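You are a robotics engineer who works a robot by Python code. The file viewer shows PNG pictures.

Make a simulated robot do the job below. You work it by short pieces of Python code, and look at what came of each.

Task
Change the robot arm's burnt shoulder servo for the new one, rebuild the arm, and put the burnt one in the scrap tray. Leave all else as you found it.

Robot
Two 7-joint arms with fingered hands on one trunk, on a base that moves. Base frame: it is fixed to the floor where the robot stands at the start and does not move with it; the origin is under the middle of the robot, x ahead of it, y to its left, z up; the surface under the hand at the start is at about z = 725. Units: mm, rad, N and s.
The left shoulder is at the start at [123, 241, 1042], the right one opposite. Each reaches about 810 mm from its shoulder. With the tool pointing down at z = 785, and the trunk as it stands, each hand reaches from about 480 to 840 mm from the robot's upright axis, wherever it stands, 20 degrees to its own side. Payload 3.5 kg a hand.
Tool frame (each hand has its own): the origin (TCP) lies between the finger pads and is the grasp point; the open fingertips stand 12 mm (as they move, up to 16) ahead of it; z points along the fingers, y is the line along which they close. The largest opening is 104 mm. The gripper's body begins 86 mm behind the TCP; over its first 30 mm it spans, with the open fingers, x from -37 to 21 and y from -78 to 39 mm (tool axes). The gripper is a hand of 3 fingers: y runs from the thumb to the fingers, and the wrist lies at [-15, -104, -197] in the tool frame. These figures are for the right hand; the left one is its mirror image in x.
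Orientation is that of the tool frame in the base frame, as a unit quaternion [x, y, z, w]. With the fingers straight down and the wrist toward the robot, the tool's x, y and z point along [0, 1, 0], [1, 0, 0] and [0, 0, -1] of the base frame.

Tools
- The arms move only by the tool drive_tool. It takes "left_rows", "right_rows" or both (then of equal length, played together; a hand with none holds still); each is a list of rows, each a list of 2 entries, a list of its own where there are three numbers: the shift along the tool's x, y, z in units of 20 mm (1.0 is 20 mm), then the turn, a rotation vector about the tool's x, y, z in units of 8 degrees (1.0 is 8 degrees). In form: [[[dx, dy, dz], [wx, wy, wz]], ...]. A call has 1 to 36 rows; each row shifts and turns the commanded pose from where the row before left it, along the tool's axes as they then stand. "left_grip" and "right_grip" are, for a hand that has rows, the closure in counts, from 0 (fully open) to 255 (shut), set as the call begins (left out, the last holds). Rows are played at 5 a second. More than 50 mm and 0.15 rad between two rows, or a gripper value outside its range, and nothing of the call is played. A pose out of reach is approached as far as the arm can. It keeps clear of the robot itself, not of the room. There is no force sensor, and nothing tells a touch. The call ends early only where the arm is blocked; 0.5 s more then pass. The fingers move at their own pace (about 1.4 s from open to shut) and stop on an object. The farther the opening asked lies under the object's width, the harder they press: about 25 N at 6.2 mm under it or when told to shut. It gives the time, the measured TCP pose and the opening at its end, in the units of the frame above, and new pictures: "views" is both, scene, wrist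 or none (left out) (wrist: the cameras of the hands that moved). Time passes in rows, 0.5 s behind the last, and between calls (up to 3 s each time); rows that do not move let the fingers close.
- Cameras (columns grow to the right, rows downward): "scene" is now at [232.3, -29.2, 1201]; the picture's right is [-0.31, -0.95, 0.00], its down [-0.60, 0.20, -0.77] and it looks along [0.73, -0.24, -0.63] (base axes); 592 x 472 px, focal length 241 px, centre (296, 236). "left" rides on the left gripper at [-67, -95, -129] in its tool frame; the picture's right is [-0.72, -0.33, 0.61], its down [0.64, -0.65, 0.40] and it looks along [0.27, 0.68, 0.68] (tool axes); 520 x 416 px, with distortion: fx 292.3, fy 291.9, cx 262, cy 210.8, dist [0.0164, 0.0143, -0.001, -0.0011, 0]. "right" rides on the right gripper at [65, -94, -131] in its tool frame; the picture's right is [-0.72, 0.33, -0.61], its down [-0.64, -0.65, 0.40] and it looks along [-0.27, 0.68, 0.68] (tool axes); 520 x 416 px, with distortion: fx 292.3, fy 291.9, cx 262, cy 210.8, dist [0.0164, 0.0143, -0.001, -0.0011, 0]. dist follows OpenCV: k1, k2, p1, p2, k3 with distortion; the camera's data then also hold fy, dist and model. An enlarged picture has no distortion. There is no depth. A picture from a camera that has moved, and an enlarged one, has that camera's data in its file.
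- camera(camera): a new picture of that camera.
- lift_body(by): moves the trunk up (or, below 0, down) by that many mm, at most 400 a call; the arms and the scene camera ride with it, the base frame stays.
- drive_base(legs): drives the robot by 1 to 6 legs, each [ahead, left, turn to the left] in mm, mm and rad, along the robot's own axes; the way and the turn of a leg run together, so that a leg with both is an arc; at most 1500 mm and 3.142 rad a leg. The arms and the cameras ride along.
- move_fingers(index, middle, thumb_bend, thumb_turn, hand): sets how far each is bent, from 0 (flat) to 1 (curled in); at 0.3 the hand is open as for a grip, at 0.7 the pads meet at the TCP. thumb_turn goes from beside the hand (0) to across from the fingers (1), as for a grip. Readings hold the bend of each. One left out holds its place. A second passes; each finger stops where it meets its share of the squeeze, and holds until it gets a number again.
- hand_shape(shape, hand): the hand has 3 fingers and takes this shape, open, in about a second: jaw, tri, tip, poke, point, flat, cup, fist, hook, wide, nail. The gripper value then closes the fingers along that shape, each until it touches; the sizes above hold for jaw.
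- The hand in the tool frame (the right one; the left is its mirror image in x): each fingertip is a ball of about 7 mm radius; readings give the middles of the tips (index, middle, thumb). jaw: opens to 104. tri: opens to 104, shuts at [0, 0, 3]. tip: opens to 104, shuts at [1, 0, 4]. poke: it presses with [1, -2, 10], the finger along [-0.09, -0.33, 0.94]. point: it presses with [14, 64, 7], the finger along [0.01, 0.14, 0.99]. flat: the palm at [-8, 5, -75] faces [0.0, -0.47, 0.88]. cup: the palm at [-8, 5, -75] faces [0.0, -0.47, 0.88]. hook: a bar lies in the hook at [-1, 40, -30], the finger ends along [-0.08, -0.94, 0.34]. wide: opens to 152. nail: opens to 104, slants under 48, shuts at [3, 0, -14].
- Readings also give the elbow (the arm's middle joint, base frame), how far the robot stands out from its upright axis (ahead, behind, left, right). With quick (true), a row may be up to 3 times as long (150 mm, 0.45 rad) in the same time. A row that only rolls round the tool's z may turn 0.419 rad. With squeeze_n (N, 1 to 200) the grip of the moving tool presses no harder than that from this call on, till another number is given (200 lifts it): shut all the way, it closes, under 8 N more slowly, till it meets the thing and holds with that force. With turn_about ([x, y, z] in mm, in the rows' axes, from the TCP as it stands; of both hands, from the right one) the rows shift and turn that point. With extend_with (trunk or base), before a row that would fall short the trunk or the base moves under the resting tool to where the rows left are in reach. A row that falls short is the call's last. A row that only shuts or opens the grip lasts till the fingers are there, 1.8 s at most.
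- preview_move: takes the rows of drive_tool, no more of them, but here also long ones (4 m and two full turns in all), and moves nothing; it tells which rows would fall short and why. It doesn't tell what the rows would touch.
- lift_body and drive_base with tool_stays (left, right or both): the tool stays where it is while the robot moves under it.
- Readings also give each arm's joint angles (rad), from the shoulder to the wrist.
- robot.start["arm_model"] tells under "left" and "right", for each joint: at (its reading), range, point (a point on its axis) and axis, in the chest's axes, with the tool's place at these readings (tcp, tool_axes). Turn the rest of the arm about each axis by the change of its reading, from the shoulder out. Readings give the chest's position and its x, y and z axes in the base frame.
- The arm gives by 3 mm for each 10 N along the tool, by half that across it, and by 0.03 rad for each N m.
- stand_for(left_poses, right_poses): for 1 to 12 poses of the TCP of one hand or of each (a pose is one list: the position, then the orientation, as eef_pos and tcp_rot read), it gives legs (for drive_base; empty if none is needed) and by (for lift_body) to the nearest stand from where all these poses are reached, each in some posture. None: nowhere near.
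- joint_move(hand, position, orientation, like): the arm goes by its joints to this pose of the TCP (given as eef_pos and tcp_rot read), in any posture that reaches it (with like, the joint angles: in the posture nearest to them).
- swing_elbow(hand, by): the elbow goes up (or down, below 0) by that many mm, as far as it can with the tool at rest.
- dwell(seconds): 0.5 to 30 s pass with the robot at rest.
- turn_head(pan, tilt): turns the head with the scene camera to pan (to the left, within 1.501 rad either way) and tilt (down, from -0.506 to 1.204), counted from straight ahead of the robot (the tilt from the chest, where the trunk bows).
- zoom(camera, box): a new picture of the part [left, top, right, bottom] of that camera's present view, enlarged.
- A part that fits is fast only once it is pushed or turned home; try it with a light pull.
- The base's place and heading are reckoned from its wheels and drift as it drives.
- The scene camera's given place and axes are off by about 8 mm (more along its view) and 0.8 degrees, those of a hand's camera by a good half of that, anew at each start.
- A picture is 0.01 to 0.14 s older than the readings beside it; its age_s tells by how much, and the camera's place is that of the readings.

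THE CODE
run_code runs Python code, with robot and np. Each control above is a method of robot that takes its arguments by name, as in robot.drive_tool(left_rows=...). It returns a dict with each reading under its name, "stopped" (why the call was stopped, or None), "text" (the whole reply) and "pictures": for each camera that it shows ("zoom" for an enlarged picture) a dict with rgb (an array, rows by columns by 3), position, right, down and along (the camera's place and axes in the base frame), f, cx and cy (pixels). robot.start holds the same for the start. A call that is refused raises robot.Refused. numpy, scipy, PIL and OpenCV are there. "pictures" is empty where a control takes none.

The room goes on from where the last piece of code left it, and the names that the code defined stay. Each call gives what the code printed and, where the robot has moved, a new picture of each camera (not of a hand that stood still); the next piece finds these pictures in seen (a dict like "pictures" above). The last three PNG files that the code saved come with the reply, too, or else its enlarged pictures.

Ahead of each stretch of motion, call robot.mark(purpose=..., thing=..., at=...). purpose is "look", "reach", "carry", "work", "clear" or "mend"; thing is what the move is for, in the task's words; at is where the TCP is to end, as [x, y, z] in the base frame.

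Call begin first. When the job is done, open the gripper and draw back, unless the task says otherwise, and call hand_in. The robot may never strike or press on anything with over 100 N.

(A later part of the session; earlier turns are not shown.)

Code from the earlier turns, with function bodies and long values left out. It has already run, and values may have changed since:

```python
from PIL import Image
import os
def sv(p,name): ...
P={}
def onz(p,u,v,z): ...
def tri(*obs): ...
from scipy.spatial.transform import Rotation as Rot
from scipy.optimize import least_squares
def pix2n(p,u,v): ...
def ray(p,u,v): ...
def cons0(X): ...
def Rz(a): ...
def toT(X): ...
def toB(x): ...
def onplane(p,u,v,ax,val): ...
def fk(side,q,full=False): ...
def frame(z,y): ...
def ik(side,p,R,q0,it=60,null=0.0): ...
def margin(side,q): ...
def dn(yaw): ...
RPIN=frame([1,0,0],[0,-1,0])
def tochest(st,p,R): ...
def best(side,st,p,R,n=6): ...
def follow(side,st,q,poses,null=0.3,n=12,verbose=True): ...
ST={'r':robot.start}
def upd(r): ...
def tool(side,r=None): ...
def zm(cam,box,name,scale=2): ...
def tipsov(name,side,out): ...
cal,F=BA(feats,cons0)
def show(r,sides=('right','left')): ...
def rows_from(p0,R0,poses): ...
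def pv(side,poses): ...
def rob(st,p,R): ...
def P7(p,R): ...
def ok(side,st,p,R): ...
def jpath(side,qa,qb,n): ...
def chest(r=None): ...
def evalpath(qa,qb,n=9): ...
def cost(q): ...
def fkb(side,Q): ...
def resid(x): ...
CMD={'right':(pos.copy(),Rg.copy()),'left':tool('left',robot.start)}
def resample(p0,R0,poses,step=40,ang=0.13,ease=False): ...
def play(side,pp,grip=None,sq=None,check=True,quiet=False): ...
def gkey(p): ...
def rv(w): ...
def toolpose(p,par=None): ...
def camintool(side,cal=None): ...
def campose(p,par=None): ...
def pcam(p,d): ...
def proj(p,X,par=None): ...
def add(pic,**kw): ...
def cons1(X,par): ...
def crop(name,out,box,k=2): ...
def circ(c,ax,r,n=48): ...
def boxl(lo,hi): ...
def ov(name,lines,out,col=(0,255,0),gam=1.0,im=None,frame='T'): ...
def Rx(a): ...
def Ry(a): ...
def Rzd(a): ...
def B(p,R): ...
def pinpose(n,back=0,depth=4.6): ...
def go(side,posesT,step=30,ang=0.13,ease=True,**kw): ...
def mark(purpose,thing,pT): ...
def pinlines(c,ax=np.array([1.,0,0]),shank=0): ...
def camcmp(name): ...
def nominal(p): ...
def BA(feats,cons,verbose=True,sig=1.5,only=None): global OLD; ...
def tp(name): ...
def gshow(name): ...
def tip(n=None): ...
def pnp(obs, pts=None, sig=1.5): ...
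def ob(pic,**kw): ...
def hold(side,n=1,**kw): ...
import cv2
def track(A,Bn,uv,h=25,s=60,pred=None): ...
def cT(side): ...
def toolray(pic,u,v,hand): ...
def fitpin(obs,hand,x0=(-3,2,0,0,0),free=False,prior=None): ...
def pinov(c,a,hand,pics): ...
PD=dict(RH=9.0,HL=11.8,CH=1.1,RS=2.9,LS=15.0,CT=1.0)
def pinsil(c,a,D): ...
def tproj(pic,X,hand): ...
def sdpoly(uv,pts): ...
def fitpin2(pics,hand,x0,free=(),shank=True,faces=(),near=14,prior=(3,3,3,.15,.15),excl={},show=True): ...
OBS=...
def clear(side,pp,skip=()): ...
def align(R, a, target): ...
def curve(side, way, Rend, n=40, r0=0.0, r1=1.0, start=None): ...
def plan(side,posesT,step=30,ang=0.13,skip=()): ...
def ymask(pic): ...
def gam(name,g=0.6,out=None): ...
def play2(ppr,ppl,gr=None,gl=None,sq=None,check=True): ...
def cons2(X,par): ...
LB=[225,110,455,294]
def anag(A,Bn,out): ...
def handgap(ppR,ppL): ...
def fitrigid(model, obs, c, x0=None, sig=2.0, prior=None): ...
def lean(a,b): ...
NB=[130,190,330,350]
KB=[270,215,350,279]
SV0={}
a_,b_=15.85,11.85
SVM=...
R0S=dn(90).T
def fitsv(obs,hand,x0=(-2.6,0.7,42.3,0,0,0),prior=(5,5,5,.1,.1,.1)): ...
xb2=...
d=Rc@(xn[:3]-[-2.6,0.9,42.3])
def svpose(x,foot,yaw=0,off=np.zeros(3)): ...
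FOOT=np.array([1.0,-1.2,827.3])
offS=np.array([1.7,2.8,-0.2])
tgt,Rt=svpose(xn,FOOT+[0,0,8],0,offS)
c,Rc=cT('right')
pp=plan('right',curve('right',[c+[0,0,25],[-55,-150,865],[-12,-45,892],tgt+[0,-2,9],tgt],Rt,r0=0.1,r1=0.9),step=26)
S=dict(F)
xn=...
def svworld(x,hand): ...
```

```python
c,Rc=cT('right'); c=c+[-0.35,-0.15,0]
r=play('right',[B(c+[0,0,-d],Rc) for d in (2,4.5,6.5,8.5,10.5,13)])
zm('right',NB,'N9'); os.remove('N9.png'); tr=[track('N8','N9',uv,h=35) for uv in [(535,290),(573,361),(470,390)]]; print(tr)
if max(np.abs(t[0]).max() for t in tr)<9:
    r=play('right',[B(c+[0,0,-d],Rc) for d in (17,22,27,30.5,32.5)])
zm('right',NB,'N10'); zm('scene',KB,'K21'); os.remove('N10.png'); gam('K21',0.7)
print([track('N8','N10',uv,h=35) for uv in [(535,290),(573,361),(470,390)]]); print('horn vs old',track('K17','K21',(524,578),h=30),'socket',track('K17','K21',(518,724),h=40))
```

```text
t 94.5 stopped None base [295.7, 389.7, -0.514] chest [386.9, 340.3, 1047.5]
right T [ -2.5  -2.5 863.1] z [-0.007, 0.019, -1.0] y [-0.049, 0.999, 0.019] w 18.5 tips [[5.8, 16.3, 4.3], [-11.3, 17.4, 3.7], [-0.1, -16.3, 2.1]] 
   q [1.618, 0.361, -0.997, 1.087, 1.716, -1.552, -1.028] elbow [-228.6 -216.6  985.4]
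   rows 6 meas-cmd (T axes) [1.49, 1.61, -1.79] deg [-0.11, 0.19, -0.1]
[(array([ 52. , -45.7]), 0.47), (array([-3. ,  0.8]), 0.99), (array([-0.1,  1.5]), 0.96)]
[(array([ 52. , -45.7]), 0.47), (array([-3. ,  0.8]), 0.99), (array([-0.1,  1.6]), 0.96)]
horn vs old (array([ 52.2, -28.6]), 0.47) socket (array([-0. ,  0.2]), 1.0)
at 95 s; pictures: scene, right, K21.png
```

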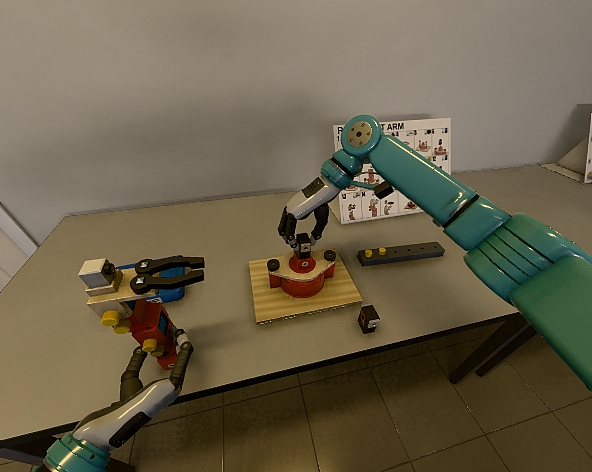

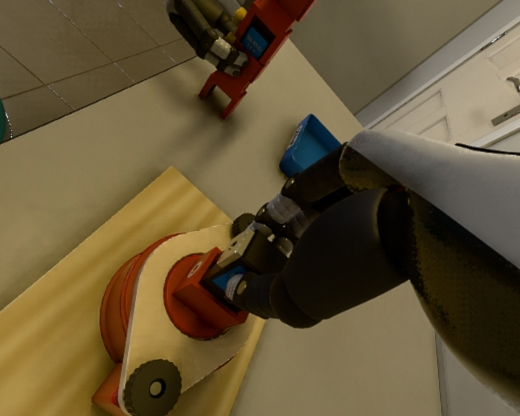

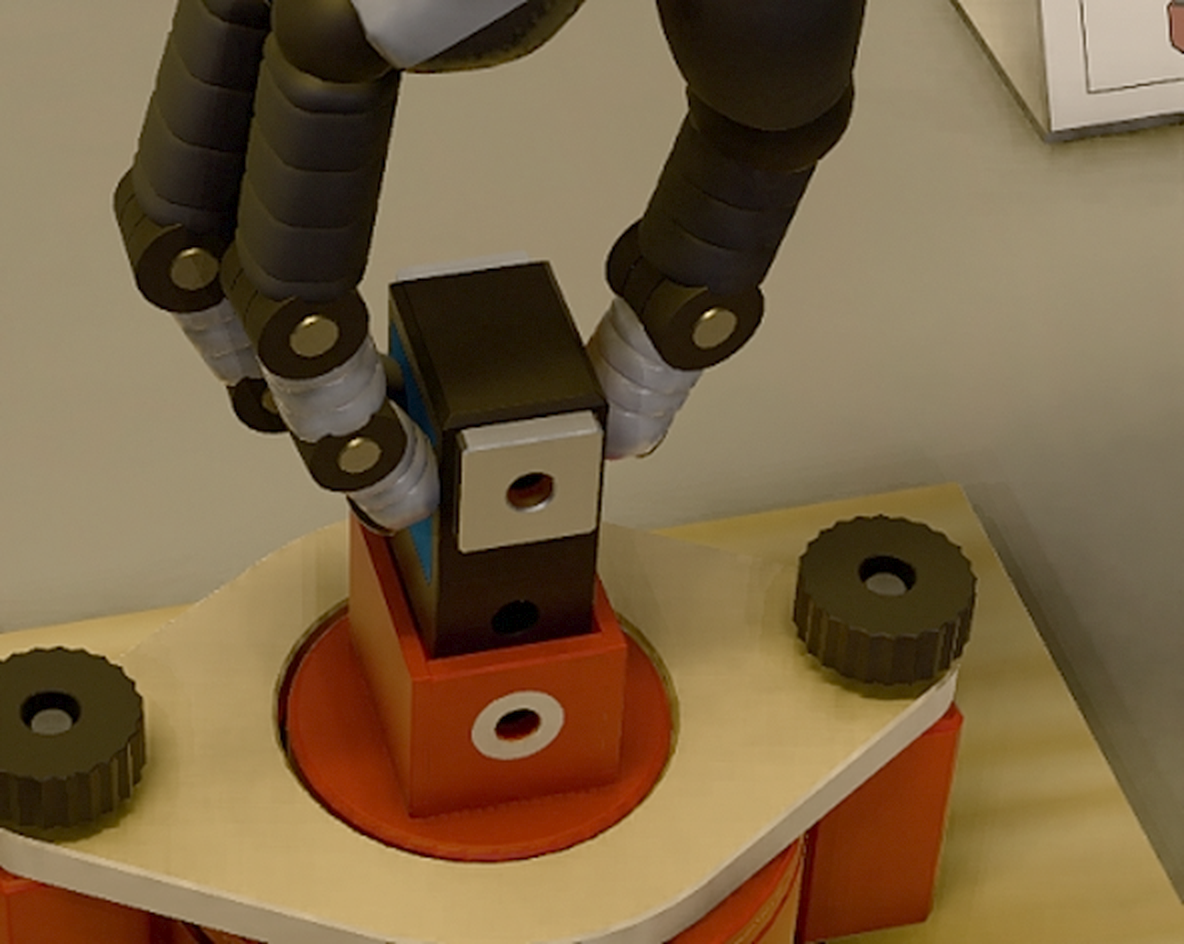

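```python
c=c+[0,0.4,0]
r=play('right',[B(c+[0,0,-d],Rc) for d in (16,21,26,30,32.3)])
zm('right',NB,'N10'); zm('scene',KB,'K21'); gam('N10',0.7); gam('K21',0.7)
print([track('N8','N10',uv,h=35) for uv in [(573,361),(470,390)]]); print('horn vs old',track('K17','K21',(524,578),h=30),'socket',track('K17','K21',(518,724),h=40))
```

```text
t 95.8 stopped None base [295.7, 389.7, -0.515] chest [386.7, 340.3, 1047.5]
right T [ -1.8  -2.5 844.3] z [-0.005, 0.019, -1.0] y [-0.049, 0.999, 0.02] w 16.5 tips [[5.8, 16.3, 4.3], [-11.3, 17.4, 3.7], [-0.1, -16.3, 2.1]] 
   q [1.585, 0.361, -1.0, 1.086, 1.7, -1.529, -1.051] elbow [-233.9 -215.   974.3]
   rows 5 meas-cmd (T axes) [2.16, 1.18, -1.29] deg [-0.09, 0.08, -0.1]
[(array([-0.3,  5.6]), 0.99), (array([1.7, 3.7]), 0.86)]
horn vs old (array([0. , 0.6]), 0.99) socket (array([-1.1, -1. ]), 0.99)
at 96 s; pictures: scene, right, N10.png, K21.png
```

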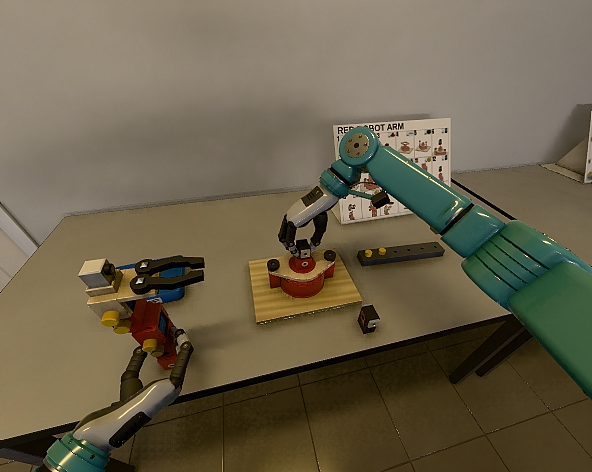

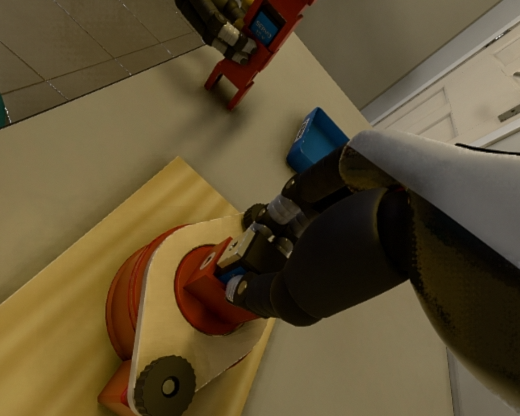

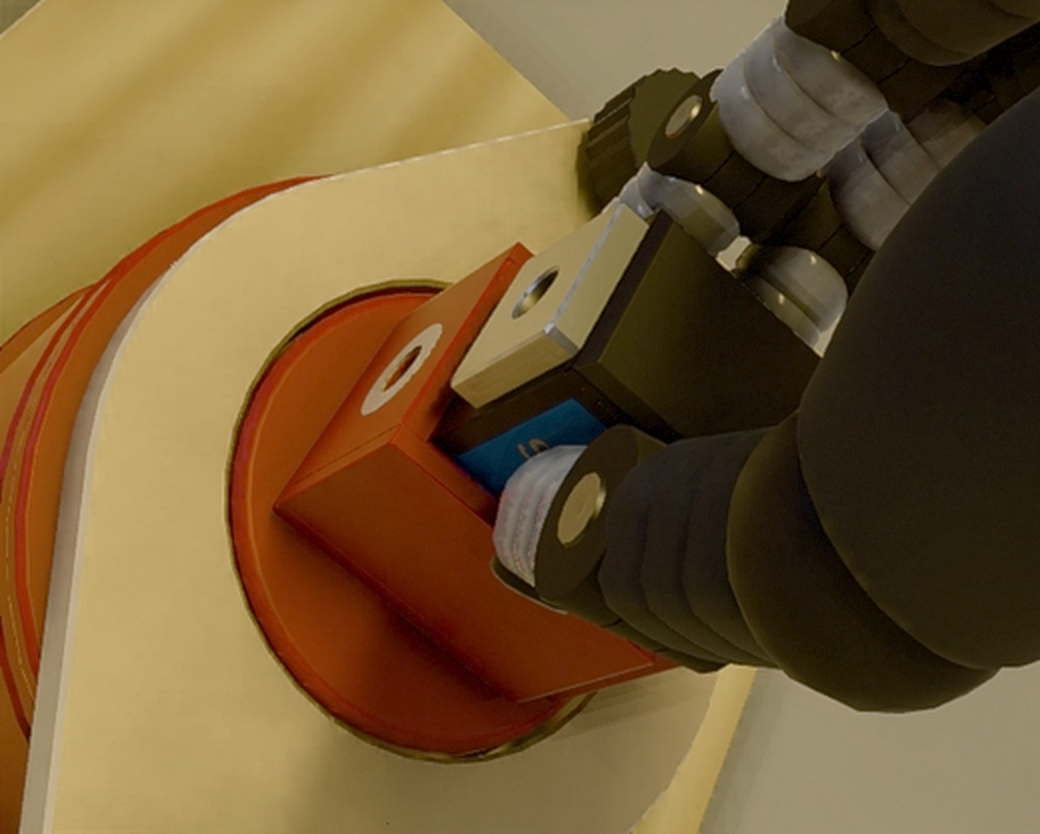

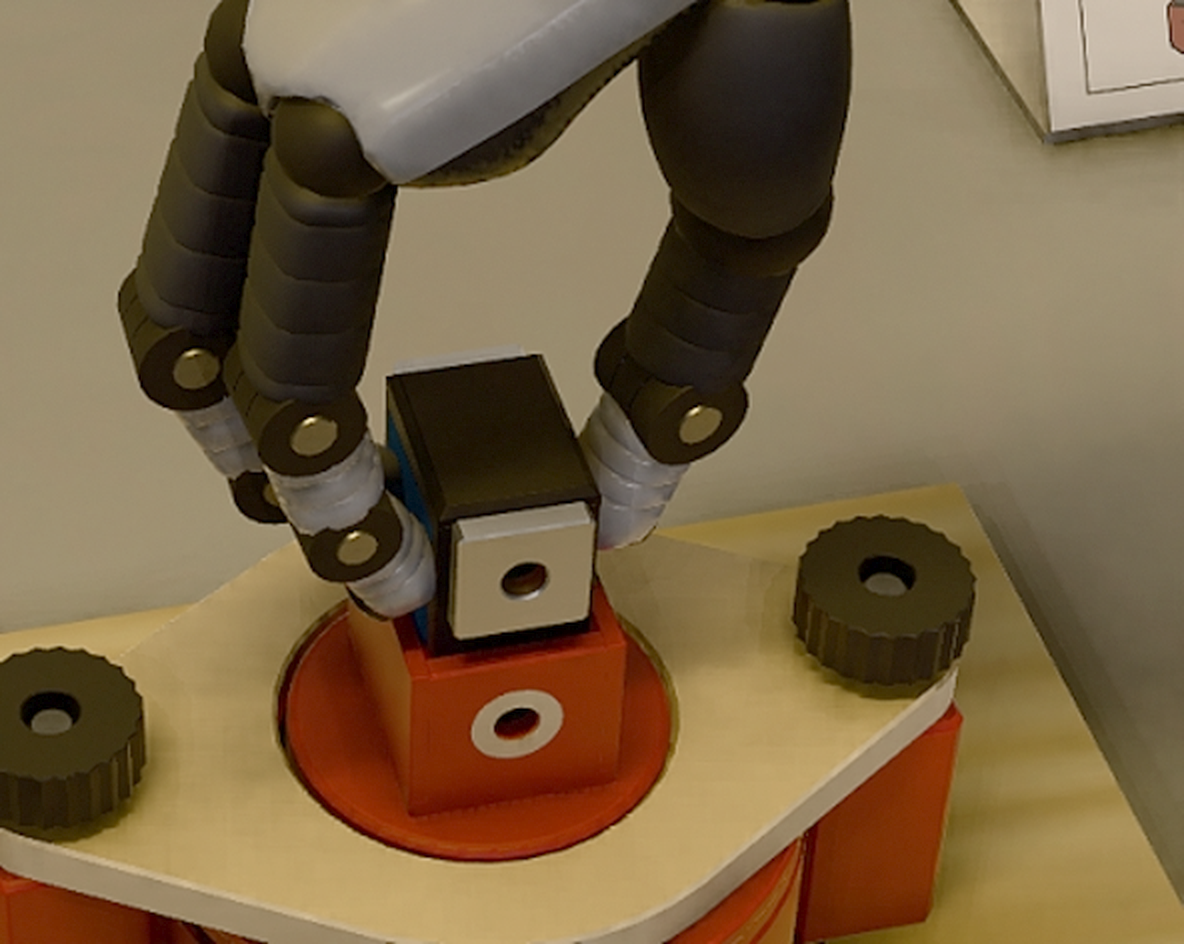

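```python
A0=np.array([0.015,-0.035,1]); A0/=np.linalg.norm(A0); C0=np.array([-2.6,1.0,0.3])
RK3=align(dn(10),A0,np.array([0,0,-1.])); offK=np.array([0.4,2.5,-0.2])
gP=toT(F['h2'])+[0,0,11.6]-RK3@C0-offK
c,Rc=cT('right')
pp=[CMD['right']]*2+plan('right',curve('right',[c+[0,0,26],[8,-70,878],[26,-195,825],gP+[0,3,30],gP+[0,0,17]],RK3,r0=0.12,r1=0.9),step=30,ang=0.135)
mark('reach','lower shoulder pin in the rack',gP)
r=play('right',pp,grip=178)
RB=[170,200,320,320]
zm('right',RB,'J7'); zm('scene',[270,215,350,279],'K22',scale=1); os.remove('J7.png'); gam('K22',0.7)
cc,aa,D=fitpin2(['J7'],'J7',np.r_[C0+17*A0,A0[:2]],shank=False,prior=(2,2,1.0,.02,.02),near=25)
zm('left',LB,'L16'); os.remove('L16.png'); print([track('L15','L16',uv,h=45) for uv in [(323,624),(469,654),(634,765),(605,377)]])
```

```text
rows 15
clear {'tower': (-18, 0, 0), 'base': (21, 0, 0), 'servo': (49, 14, 2), 'rack': (6, 14, 0), 'table': (27, 14, 0)}
t 100.6 stopped None base [295.7, 389.7, -0.515] chest [386.5, 340.4, 1048.2]
right T [  32.5 -230.2  774.1] z [0.037, -0.006, -0.999] y [0.983, 0.181, 0.036] w 29.7 tips [[6.5, 22.9, 4.4], [-10.8, 23.1, 3.7], [0.0, -24.3, 4.0]] 
   q [1.353, 0.906, -1.045, 1.487, 1.08, -0.991, 0.258] elbow [-342.8 -346.2  956.2]
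   rows 17 meas-cmd (T axes) [1.36, 1.92, -1.57] deg [0.14, -0.02, 0.42]
pin c [-2.66, -0.11, 15.17] axis [-0.003, -0.035, 0.999] tip [-2.75, -1.07, 42.59] {} sd [0.14, 0.2, 0.32, 0.01, 0.01]
[(array([ 0.1, -2.7]), 0.94), (array([-1.1, -2.2]), 0.99), (array([ 1.7, -3. ]), 1.0), (array([-0.2, -2.6]), 0.97)]
at 101 s; pictures: scene, right, K22.png, o1.png
```

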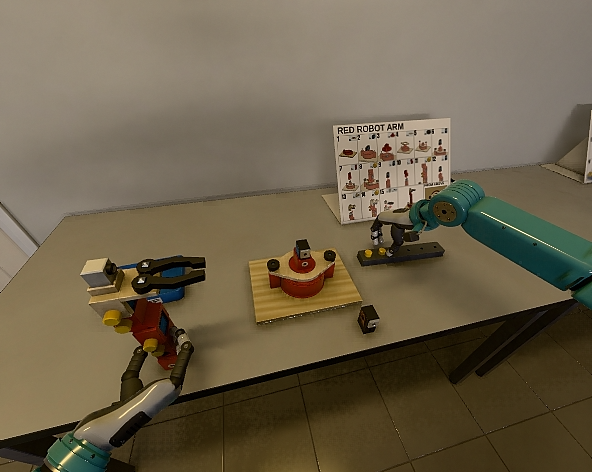

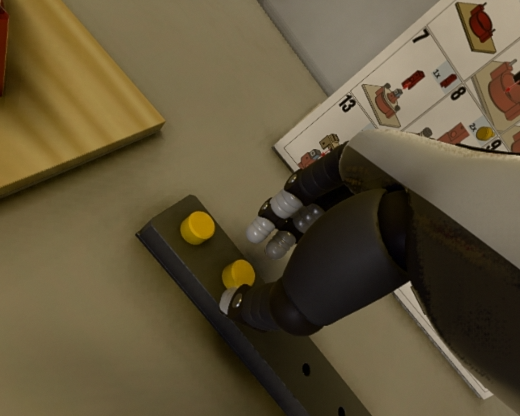

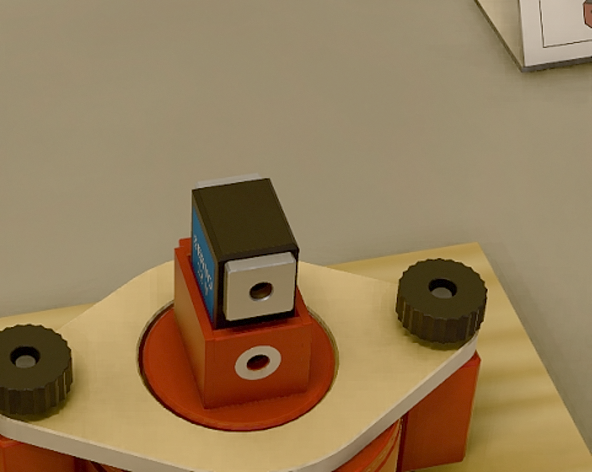

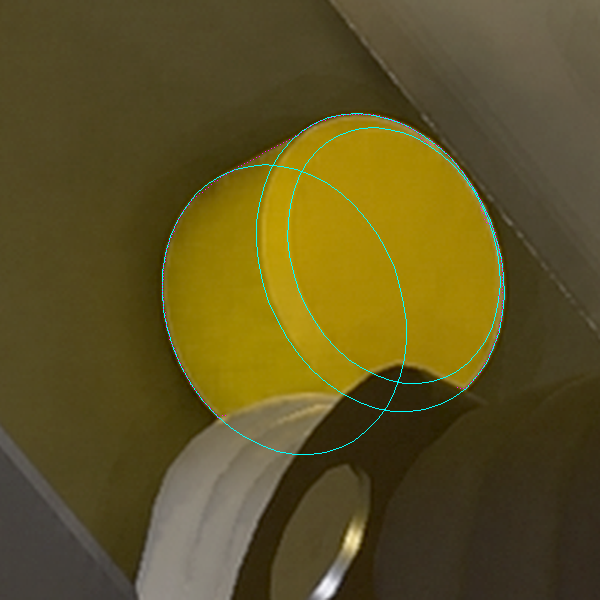

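```python
def full(cam,name): P[name]=dict(seen[cam],cam=cam,r={k:v for k,v in ST['r'].items() if k not in('pictures','text')},im=Image.fromarray(seen[cam]['rgb']),scale=1)
def blob(pic,X,rad=40):
    # centre of the dark hole nearest to the predicted place
    u,v=proj(pic,X); a=np.asarray(P[pic]['im'],np.float32).sum(2); x0,y0=max(0,int(u-rad)),max(0,int(v-rad)); w=a[y0:int(v+rad),x0:int(u+rad)]
    m=(w<0.5*(np.median(w)+w.min())).astype(np.uint8); n,lab,st_,cen=cv2.connectedComponentsWithStats(m); i=1+st_[1:,4].argmax(); return cen[i]+[x0,y0]
zm('right',[150,100,420,416],'J8'); os.remove('J8.png')
o=[('J8','h4',*blob('J8',F['h4'],28))]; print(o,proj('J8',F['h4']),proj('J8',F['boardBR']),proj('J8',F['gBL']))
a=P['J8']['im']; ims=[]
for k in ('boardBR','gBL'):
    u,v=proj('J8',F[k]).round().astype(int); ims.append(a.crop((u-30,v-30,u+30,v+30)).resize((300,300),Image.LANCZOS)); print(k,u,v)
oo=Image.new('RGB',(600,300)); oo.paste(ims[0],(0,0)); oo.paste(ims[1],(300,0)); oo.save('o1.png')
```

```text
[('J8', 'h4', np.float64(575.6604823747681), np.float64(713.5751391465677))] [577.  714.7] [205.5  53.7] [518.5 125. ]
boardBR 206 54
gBL 519 125
at 101 s; pictures: o1.png
```

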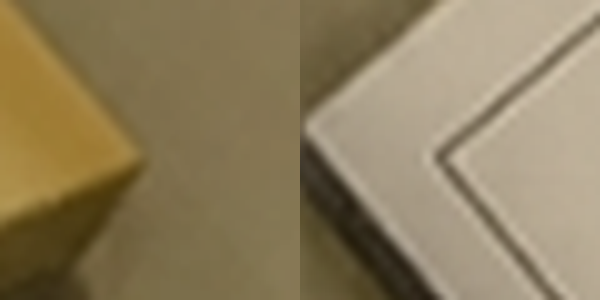

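```python
pnp(o+ob('J8',boardBR=(205,55.5),gBL=(516,126))); c,Rc=cT('right'); print('cmd',c)
t,R=tp('J7'); m,Rm=camintool('right'); dvec=cc-m
k=(758.6-(t+R@m)[2])/(R@dvec)[2]; ct=m+k*dvec; print('pin face in tool',ct,'T',t+R@ct,'hole',toT(F['h2']))
d=Rc@(ct-C0); print(d)
r=play('right',[B(c+[d[0],d[1],d[2]*s],Rc) for s in (0.2,0.55,0.85,1)])
zm('right',RB,'J9'); os.remove('J9.png'); fitpin2(['J9'],'J9',np.r_[C0,A0[:2]],shank=False,prior=(2,2,0.2,.02,.02),near=25,show=False)
r=hold('right',grip=255,sq=12)
zm('right',RB,'J10'); gam('J10',0.7)
```

```text
pnp res [0.5, 0.5, 1.4]
J8 tool [32.91, -230.07, 774.92] z [0.037, -0.006, -0.999] y [0.983, 0.181, 0.035] corr [-0.22, -0.01, 0.68] [0.01, -0.02, -0.02]
cmd [  31.2 -232.2  775.7]
pin face in tool [-3.2  0.7 16.4] T [  34.8 -233.2  758.6] hole [  33.  -232.1  746.6]
[  0.4  -0.8 -16.1]
t 102.0 stopped None base [295.7, 389.7, -0.515] chest [386.5, 340.4, 1048.2]
right T [  34.3 -231.3  759. ] z [0.037, -0.006, -0.999] y [0.984, 0.173, 0.036] w 29.7 tips [[6.5, 22.9, 4.4], [-10.8, 23.1, 3.7], [0.0, -24.3, 4.0]] 
   q [1.325, 0.897, -1.049, 1.47, 1.061, -0.96, 0.262] elbow [-339.  -345.1  950.2]
   rows 4 meas-cmd (T axes) [2.76, 1.67, -0.59] deg [0.15, -0.02, -0.06]
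pin c [-2.0, 0.65, 0.15] axis [0.001, -0.006, 1.0] tip [-1.98, 0.48, 27.59] {} sd [0.1, 0.14, 0.16, 0.01, 0.01]
t 103.7 stopped None base [295.7, 389.7, -0.515] chest [386.3, 340.5, 1048.2]
right T [  34.  -231.6  759.2] z [0.037, -0.006, -0.999] y [0.984, 0.173, 0.036] w 12.6 tips [[6.3, 9.3, 3.1], [-11.5, 11.2, 3.6], [-0.1, -14.8, 3.2]] 
   q [1.325, 0.897, -1.049, 1.47, 1.061, -0.96, 0.264] elbow [-339.  -345.1  950.2]
   rows 1 meas-cmd (T axes) [2.44, 1.42, -0.39] deg [0.15, -0.02, -0.06]
at 104 s; pictures: scene, right, J10.png
```

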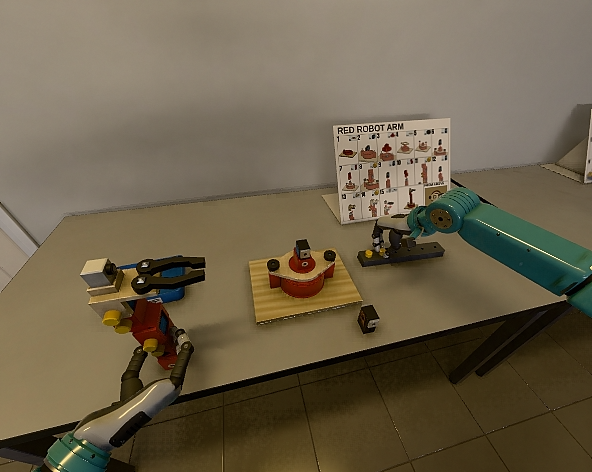

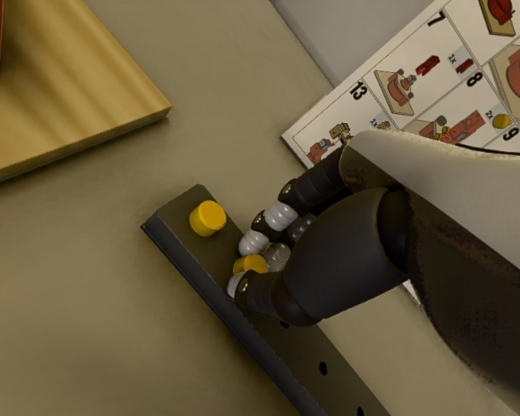

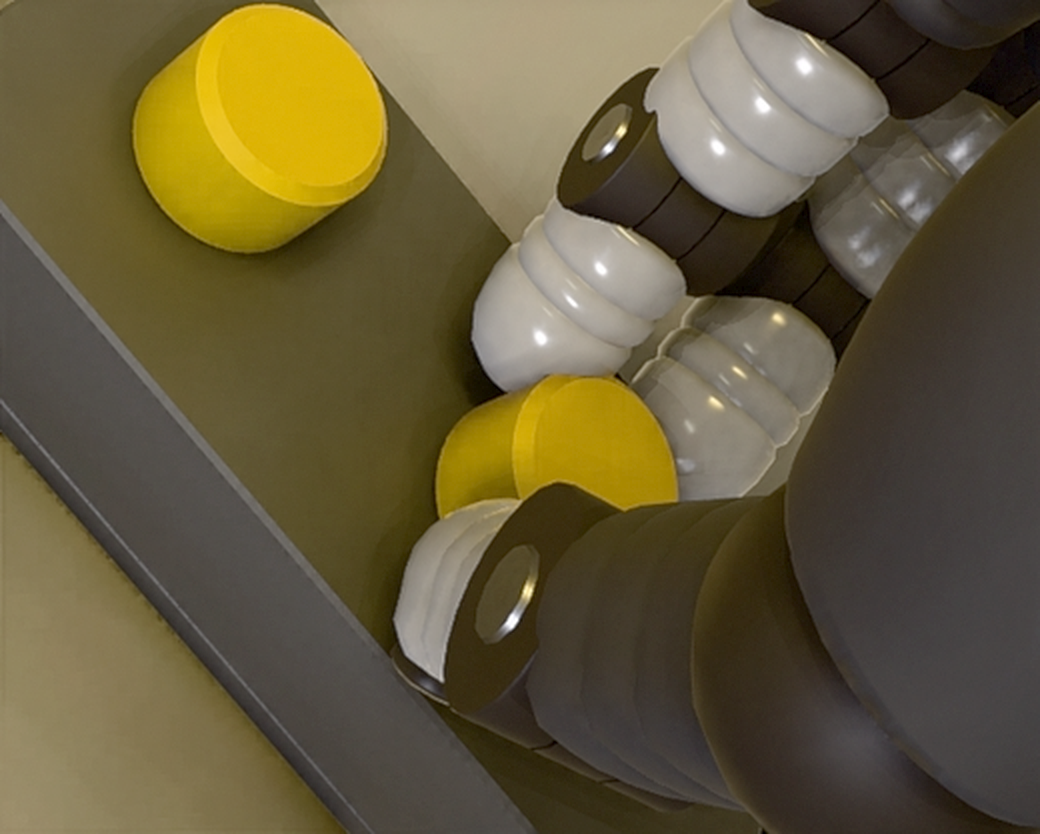

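```python
OBS['servo']=([-163,-120,726],[-120,-94,779])
c,Rc=cT('right'); off1=np.array([1.3,0.5,-1.0]); H1=toT(S['hole1'])
RI=Ry(1)@Rx(-10)@RPIN
e=H1+[-11,0,0]-RI@np.array([-2.4,-1.0,27.8])-off1; print(e)
pp=[B(c+[0,0,z],Rc) for z in (2,6,13,21)]
pp+=resample(*pp[-1],[B(*q) for q in curve('right',[c+[-3,5,48],[-45,-150,856],[-78,-45,840],e+[-9,-4,3],e],RI,r0=0.03,r1=0.92,start=(c+[0,0,21],Rc))],step=32,ang=0.135,ease=True); print(len(pp)); clear('right',pp)
mark('carry','lower shoulder pin into the socket',e+[27,0,0])
r=play('right',pp)
MB=[170,205,300,309]; KB2=[280,238,345,290]
zm('right',MB,'M7'); zm('scene',KB2,'K23'); gam('M7',0.7); gam('K23',0.8)
```

```text
[-59.4  -2.  818.6]
23
clear {'tower': (16, 22, 0), 'base': (-11, 22, 0), 'board': (54, 22, 2), 'servo': (43, 20, 4), 'rack': (-8, 0, 0), 'table': (13, 0, 0)}
t 108.7 stopped None base [295.7, 389.7, -0.515] chest [385.6, 340.0, 1046.9]
right T [-58.6   0.4 816.3] z [1.0, 0.0, -0.022] y [0.004, -0.984, 0.176] w 10.5 tips [[6.8, 10.0, 3.3], [-11.5, 11.2, 3.6], [-0.5, -14.4, 2.8]] 
   q [0.478, 0.07, -0.946, 1.763, -1.45, -1.511, 2.749] elbow [-433.5 -109.7  744.6]
   rows 23 meas-cmd (T axes) [0.79, 2.39, -2.32] deg [-0.16, 0.29, 0.01]
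at 109 s; pictures: scene, right, M7.png, K23.png
```

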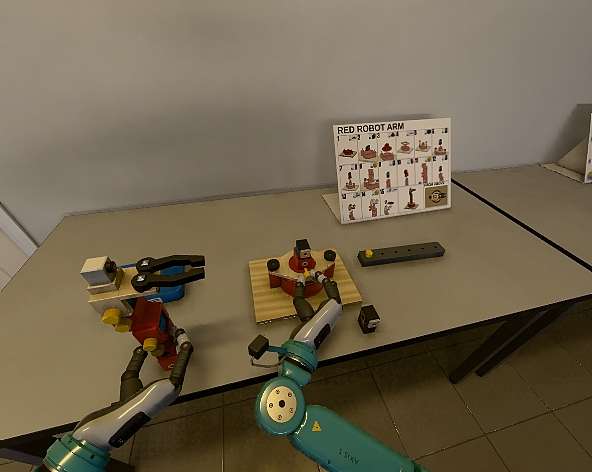

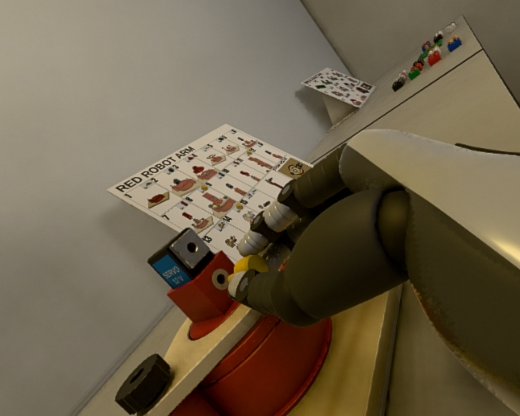

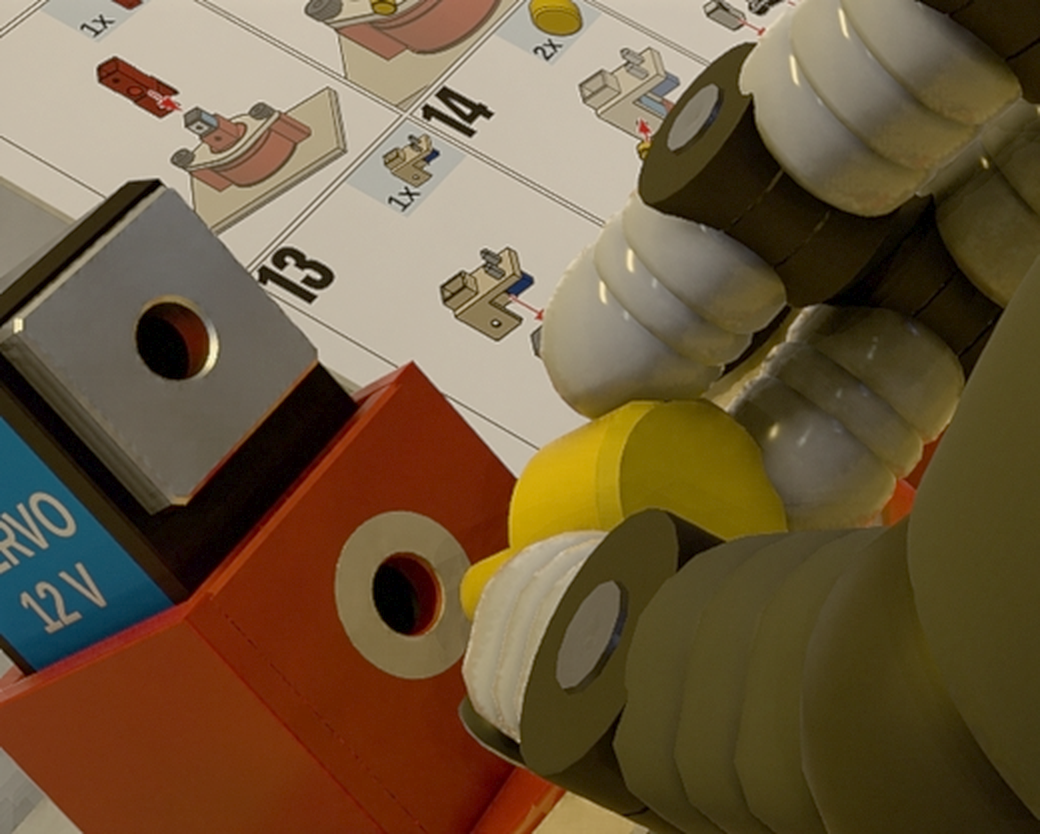

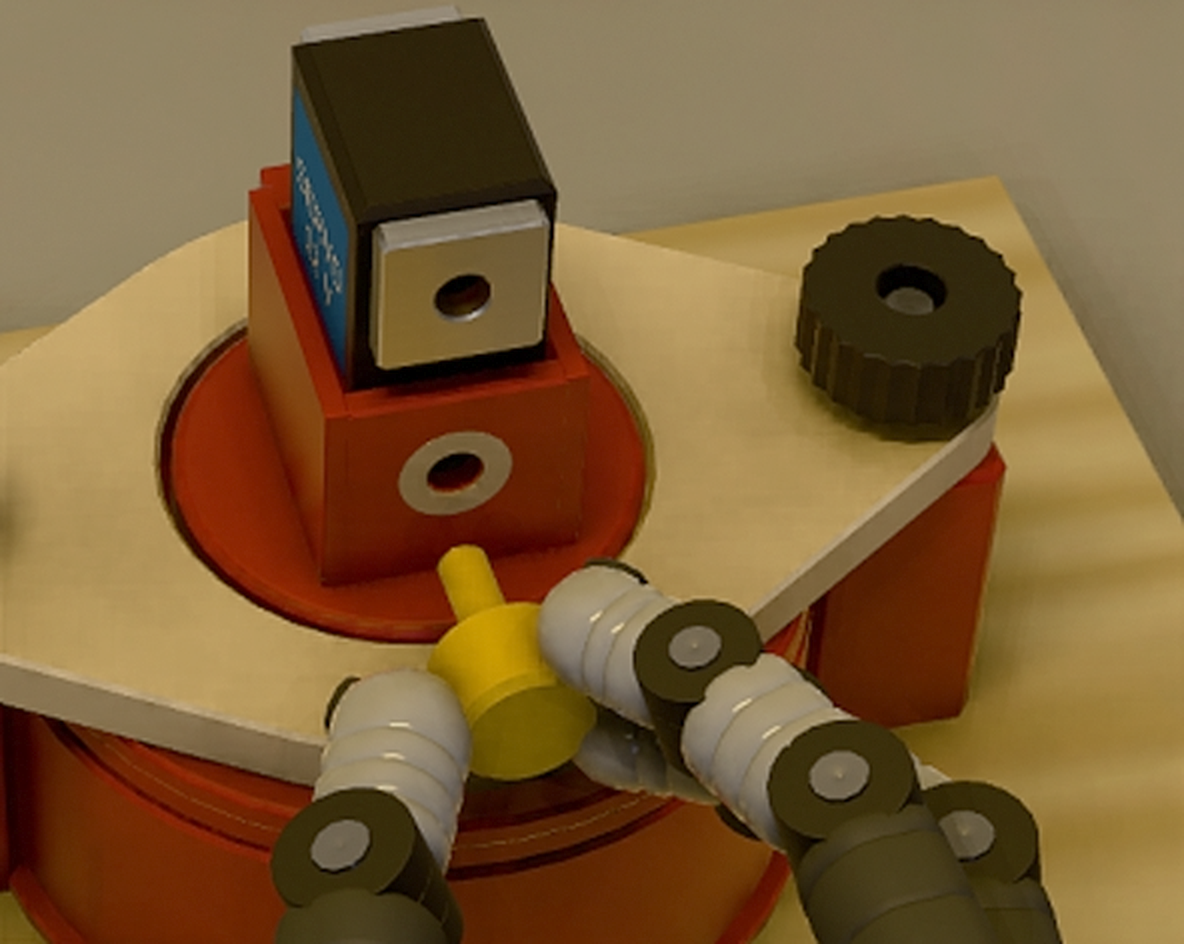

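```python
pnp(ob('K23',knobR=(912,289),boardBR=(997,177),hole1=(455,473),skFLt=(325,418),skFRt=(587,376)),pts=S)
pnp(ob('M7',hole1=(407,595),skFRt=(413,362),skFLt=(186,617)),pts=S,sig=2); print('cmd',cT('right')[0])
h=tri(('K23',455,473),('M7',407,595)); print('hole',toT(h[0]).round(2).tolist(),h[1],'horn',toT(tri(('K23',462,297),('M7',177,338))[0]))
pc_,pa_,_=fitpin2(['M7','K23'],'M7',[-2.8,-1.2,0.8,.02,-.02],faces=[('M7',[(620,500),(622,455)]),('K23',[(540,686),(495,706)])],prior=(2,2,2,.1,.1),near=16,excl={'M7':[(560,380,690,425),(730,400,790,500)]})
t,R=tp('M7'); tipT=pc_+pa_*(PD['HL']+PD['LS']); dd=t+R@tipT-toT(h[0]); print('tip-hole',dd.round(2).tolist(),'axis',(R@pa_).round(3).tolist())
```

```text
pnp res [2.5, 0.9, 0.6, 1.0, 0.4]
K23 tool [-375.29, 108.74, 1197.68] z [0.73, -0.177, -0.66] y [-0.641, 0.155, -0.751] corr [0.13, 0.17, -0.12] [-0.01, -0.01, 0.01]
pnp res [2.4, 1.1, 0.6]
M7 tool [-59.0, -0.1, 815.51] z [1.0, -0.001, -0.023] y [0.003, -0.984, 0.176] corr [-0.16, -0.59, 0.5] [-0.0, 0.0, -0.0]
cmd [-59.4  -2.  818.6]
hole [-19.19, -0.93, 814.49] [0.1, 0.1] horn [-18.9  -1.1 843.5]
pin c [-2.79, -1.48, 0.86] axis [0.035, -0.021, 0.999] tip [-1.83, -2.07, 28.28] {} sd [0.07, 0.09, 0.08, 0.0, 0.0]
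tip-hole [-11.59, 2.51, -1.79] axis [1.0, 0.026, 0.008]
at 109 s; pictures: o1.png
```

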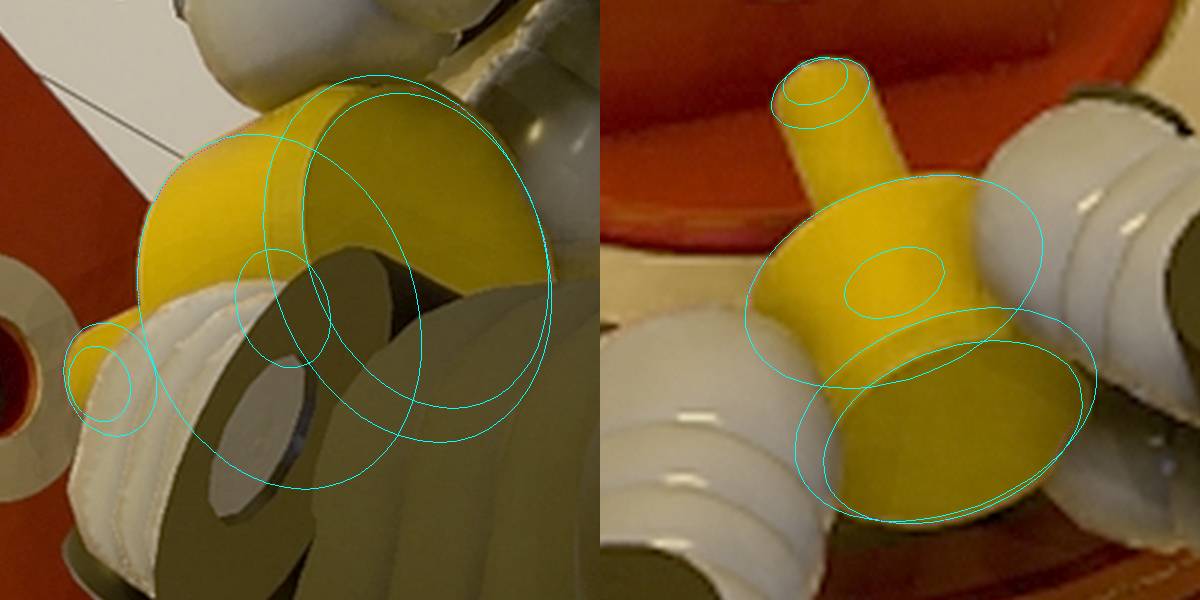

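```python
def corr(side,tipT,dpos,a_now=None,a_to=np.array([1.,0,0]),Rtrue=None):
    c,Rc=cT(side); Rn=Rc
    if a_now is not None:
        ax=np.cross(a_now,a_to); Rn=rv(ax)@Rc
    return c+Rc@tipT+dpos-Rn@tipT,Rn
c1,R1=corr('right',tipT,np.array([8.3,-2.5,1.8]),R@pa_)
c,Rc=cT('right')
r=play('right',[B(c1-[x,0,0],R1) for x in (6,3,1,0)])
zm('right',MB,'M8'); zm('scene',KB2,'K24'); gam('M8',0.7); gam('K24',0.8)
```

```text
t 109.7 stopped None base [295.7, 389.7, -0.515] chest [385.7, 340.0, 1046.9]
right T [-50.5  -2.7 819.3] z [0.999, -0.023, -0.034] y [-0.016, -0.984, 0.175] w 10.5 tips [[6.8, 10.0, 3.3], [-11.5, 11.2, 3.6], [-0.5, -14.4, 2.8]] 
   q [0.499, 0.049, -0.927, 1.742, -1.438, -1.515, 2.731] elbow [-427.9 -107.   750. ]
   rows 4 meas-cmd (T axes) [0.63, 1.03, -1.34] deg [-0.08, 0.49, 0.21]
at 110 s; pictures: scene, right, M8.png, K24.png
```

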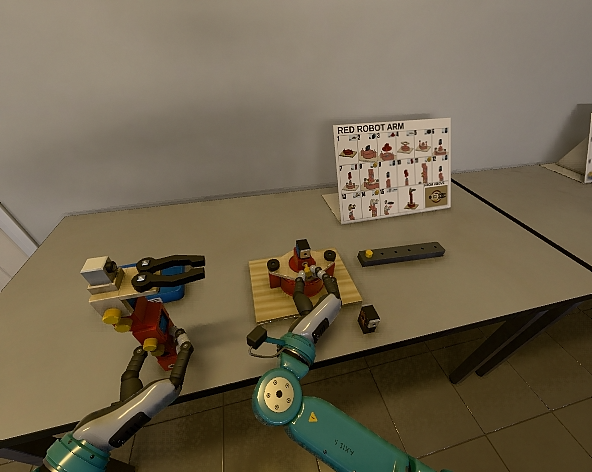

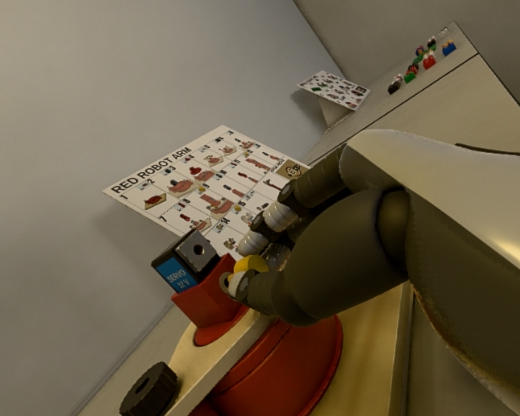

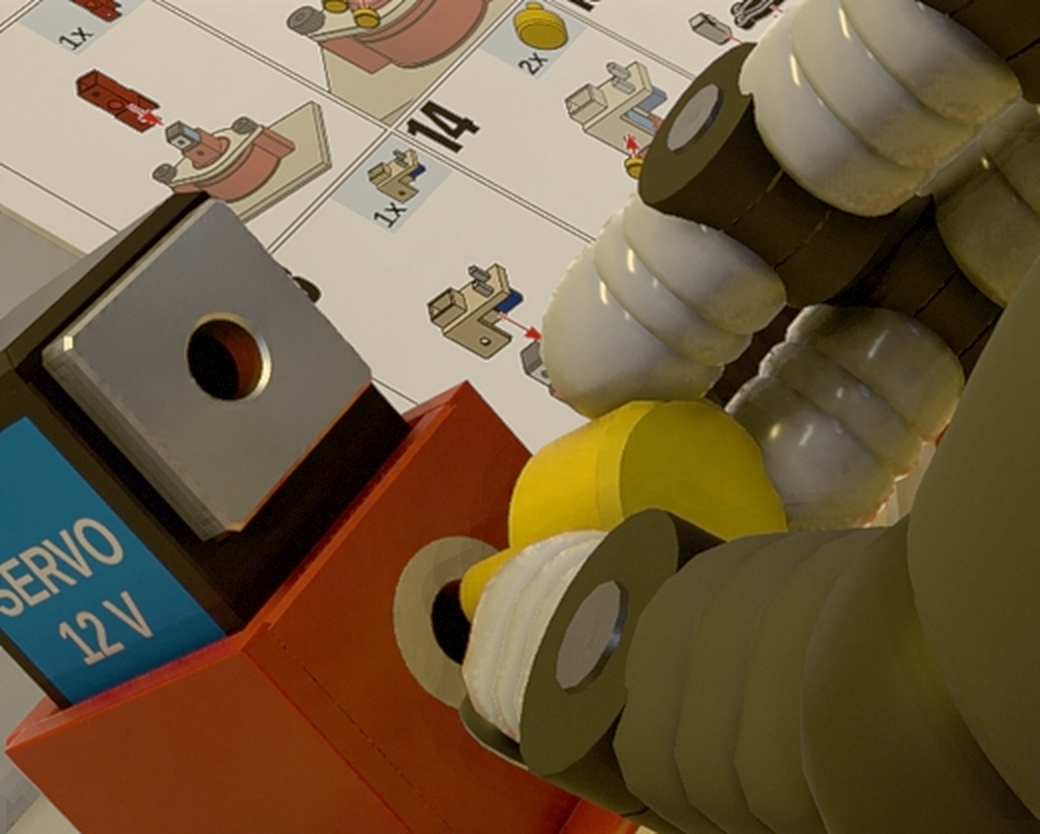

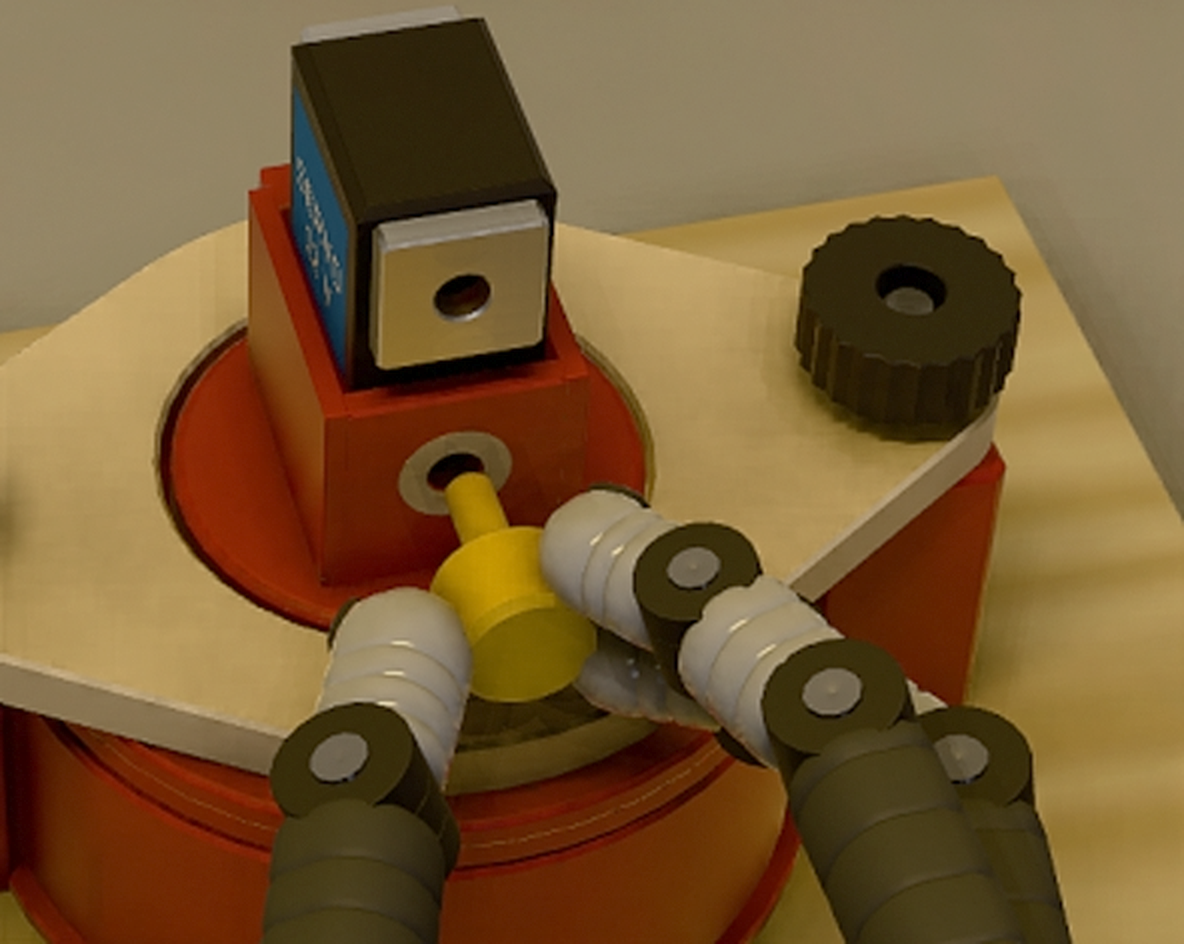

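```python
S['hole1']=h[0]; S['horn']=tri(('K23',462,297),('M7',177,338))[0]
pnp(ob('K24',knobR=(911,289),boardBR=(997,177),hole1=(455,473),skFLt=(325,418),skFRt=(587,376)),pts=S)
pnp(ob('M8',horn=(229,356),skFRt=(467,380),skFLt=(242,649)),pts=S,sig=2); print('cmd',cT('right')[0])
pc2,pa2,_=fitpin2(['M8','K24'],'M8',np.r_[pc_,pa_[:2]],faces=[('M8',[(620,500),(622,455)])],prior=(2,2,2,.02,.02),near=12,excl={'M8':[(560,380,690,425),(730,400,790,500)]},show=False)
t,R=tp('M8'); dd=t+R@(pc2+pa2*(PD['HL']+PD['LS']))-toT(S['hole1']); print('tip-hole',dd.round(2).tolist(),'axis',(R@pa2).round(3).tolist())
if np.abs(dd[1:]).max()<1.3:
    c,Rc=cT('right'); c=c-[0,dd[1],dd[2]]*np.array(0.85); L=16-dd[0]
    mark('work','lower shoulder pin into the socket',c+[L,0,0])
    r=play('right',[B(c+[x,0,0],Rc) for x in (0.8,2.5,4.5,7,10,13,15.5,L-1.2,L)])
    zm('right',MB,'M9'); zm('scene',KB2,'K25'); gam('M9',0.7); gam('K25',0.8)
```

```text
pnp res [1.5, 0.9, 0.9, 1.1, 0.3]
K24 tool [-375.22, 108.76, 1197.7] z [0.73, -0.177, -0.66] y [-0.641, 0.155, -0.751] corr [0.1, 0.16, -0.1] [-0.01, -0.01, 0.0]
pnp res [1.0, 1.5, 1.6]
M8 tool [-50.24, -2.62, 818.67] z [0.999, -0.023, -0.034] y [-0.017, -0.984, 0.175] corr [-0.2, -0.5, -0.77] [0.0, 0.01, 0.0]
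cmd [-51.1  -3.7 820.6]
pin c [-2.65, -1.81, 0.51] axis [0.036, -0.012, 0.999] tip [-1.66, -2.14, 27.93] {} sd [0.07, 0.11, 0.09, 0.0, 0.0]
tip-hole [-3.17, -0.52, 1.23] axis [1.0, -0.005, 0.0]
t 111.8 stopped None base [295.7, 389.7, -0.514] chest [385.7, 340.0, 1046.9]
right T [-31.2  -1.5 818.6] z [0.999, -0.023, -0.034] y [-0.016, -0.984, 0.175] w 11.5 tips [[5.8, 9.9, 3.2], [-11.5, 9.8, 3.0], [-0.5, -14.4, 2.8]] 
   q [0.539, 0.026, -0.902, 1.679, -1.419, -1.491, 2.749] elbow [-415.9 -102.1  756. ]
   rows 9 meas-cmd (T axes) [0.79, 1.81, -1.0] deg [-0.08, 0.49, 0.21]
at 112 s; pictures: scene, right, M9.png, K25.png
```

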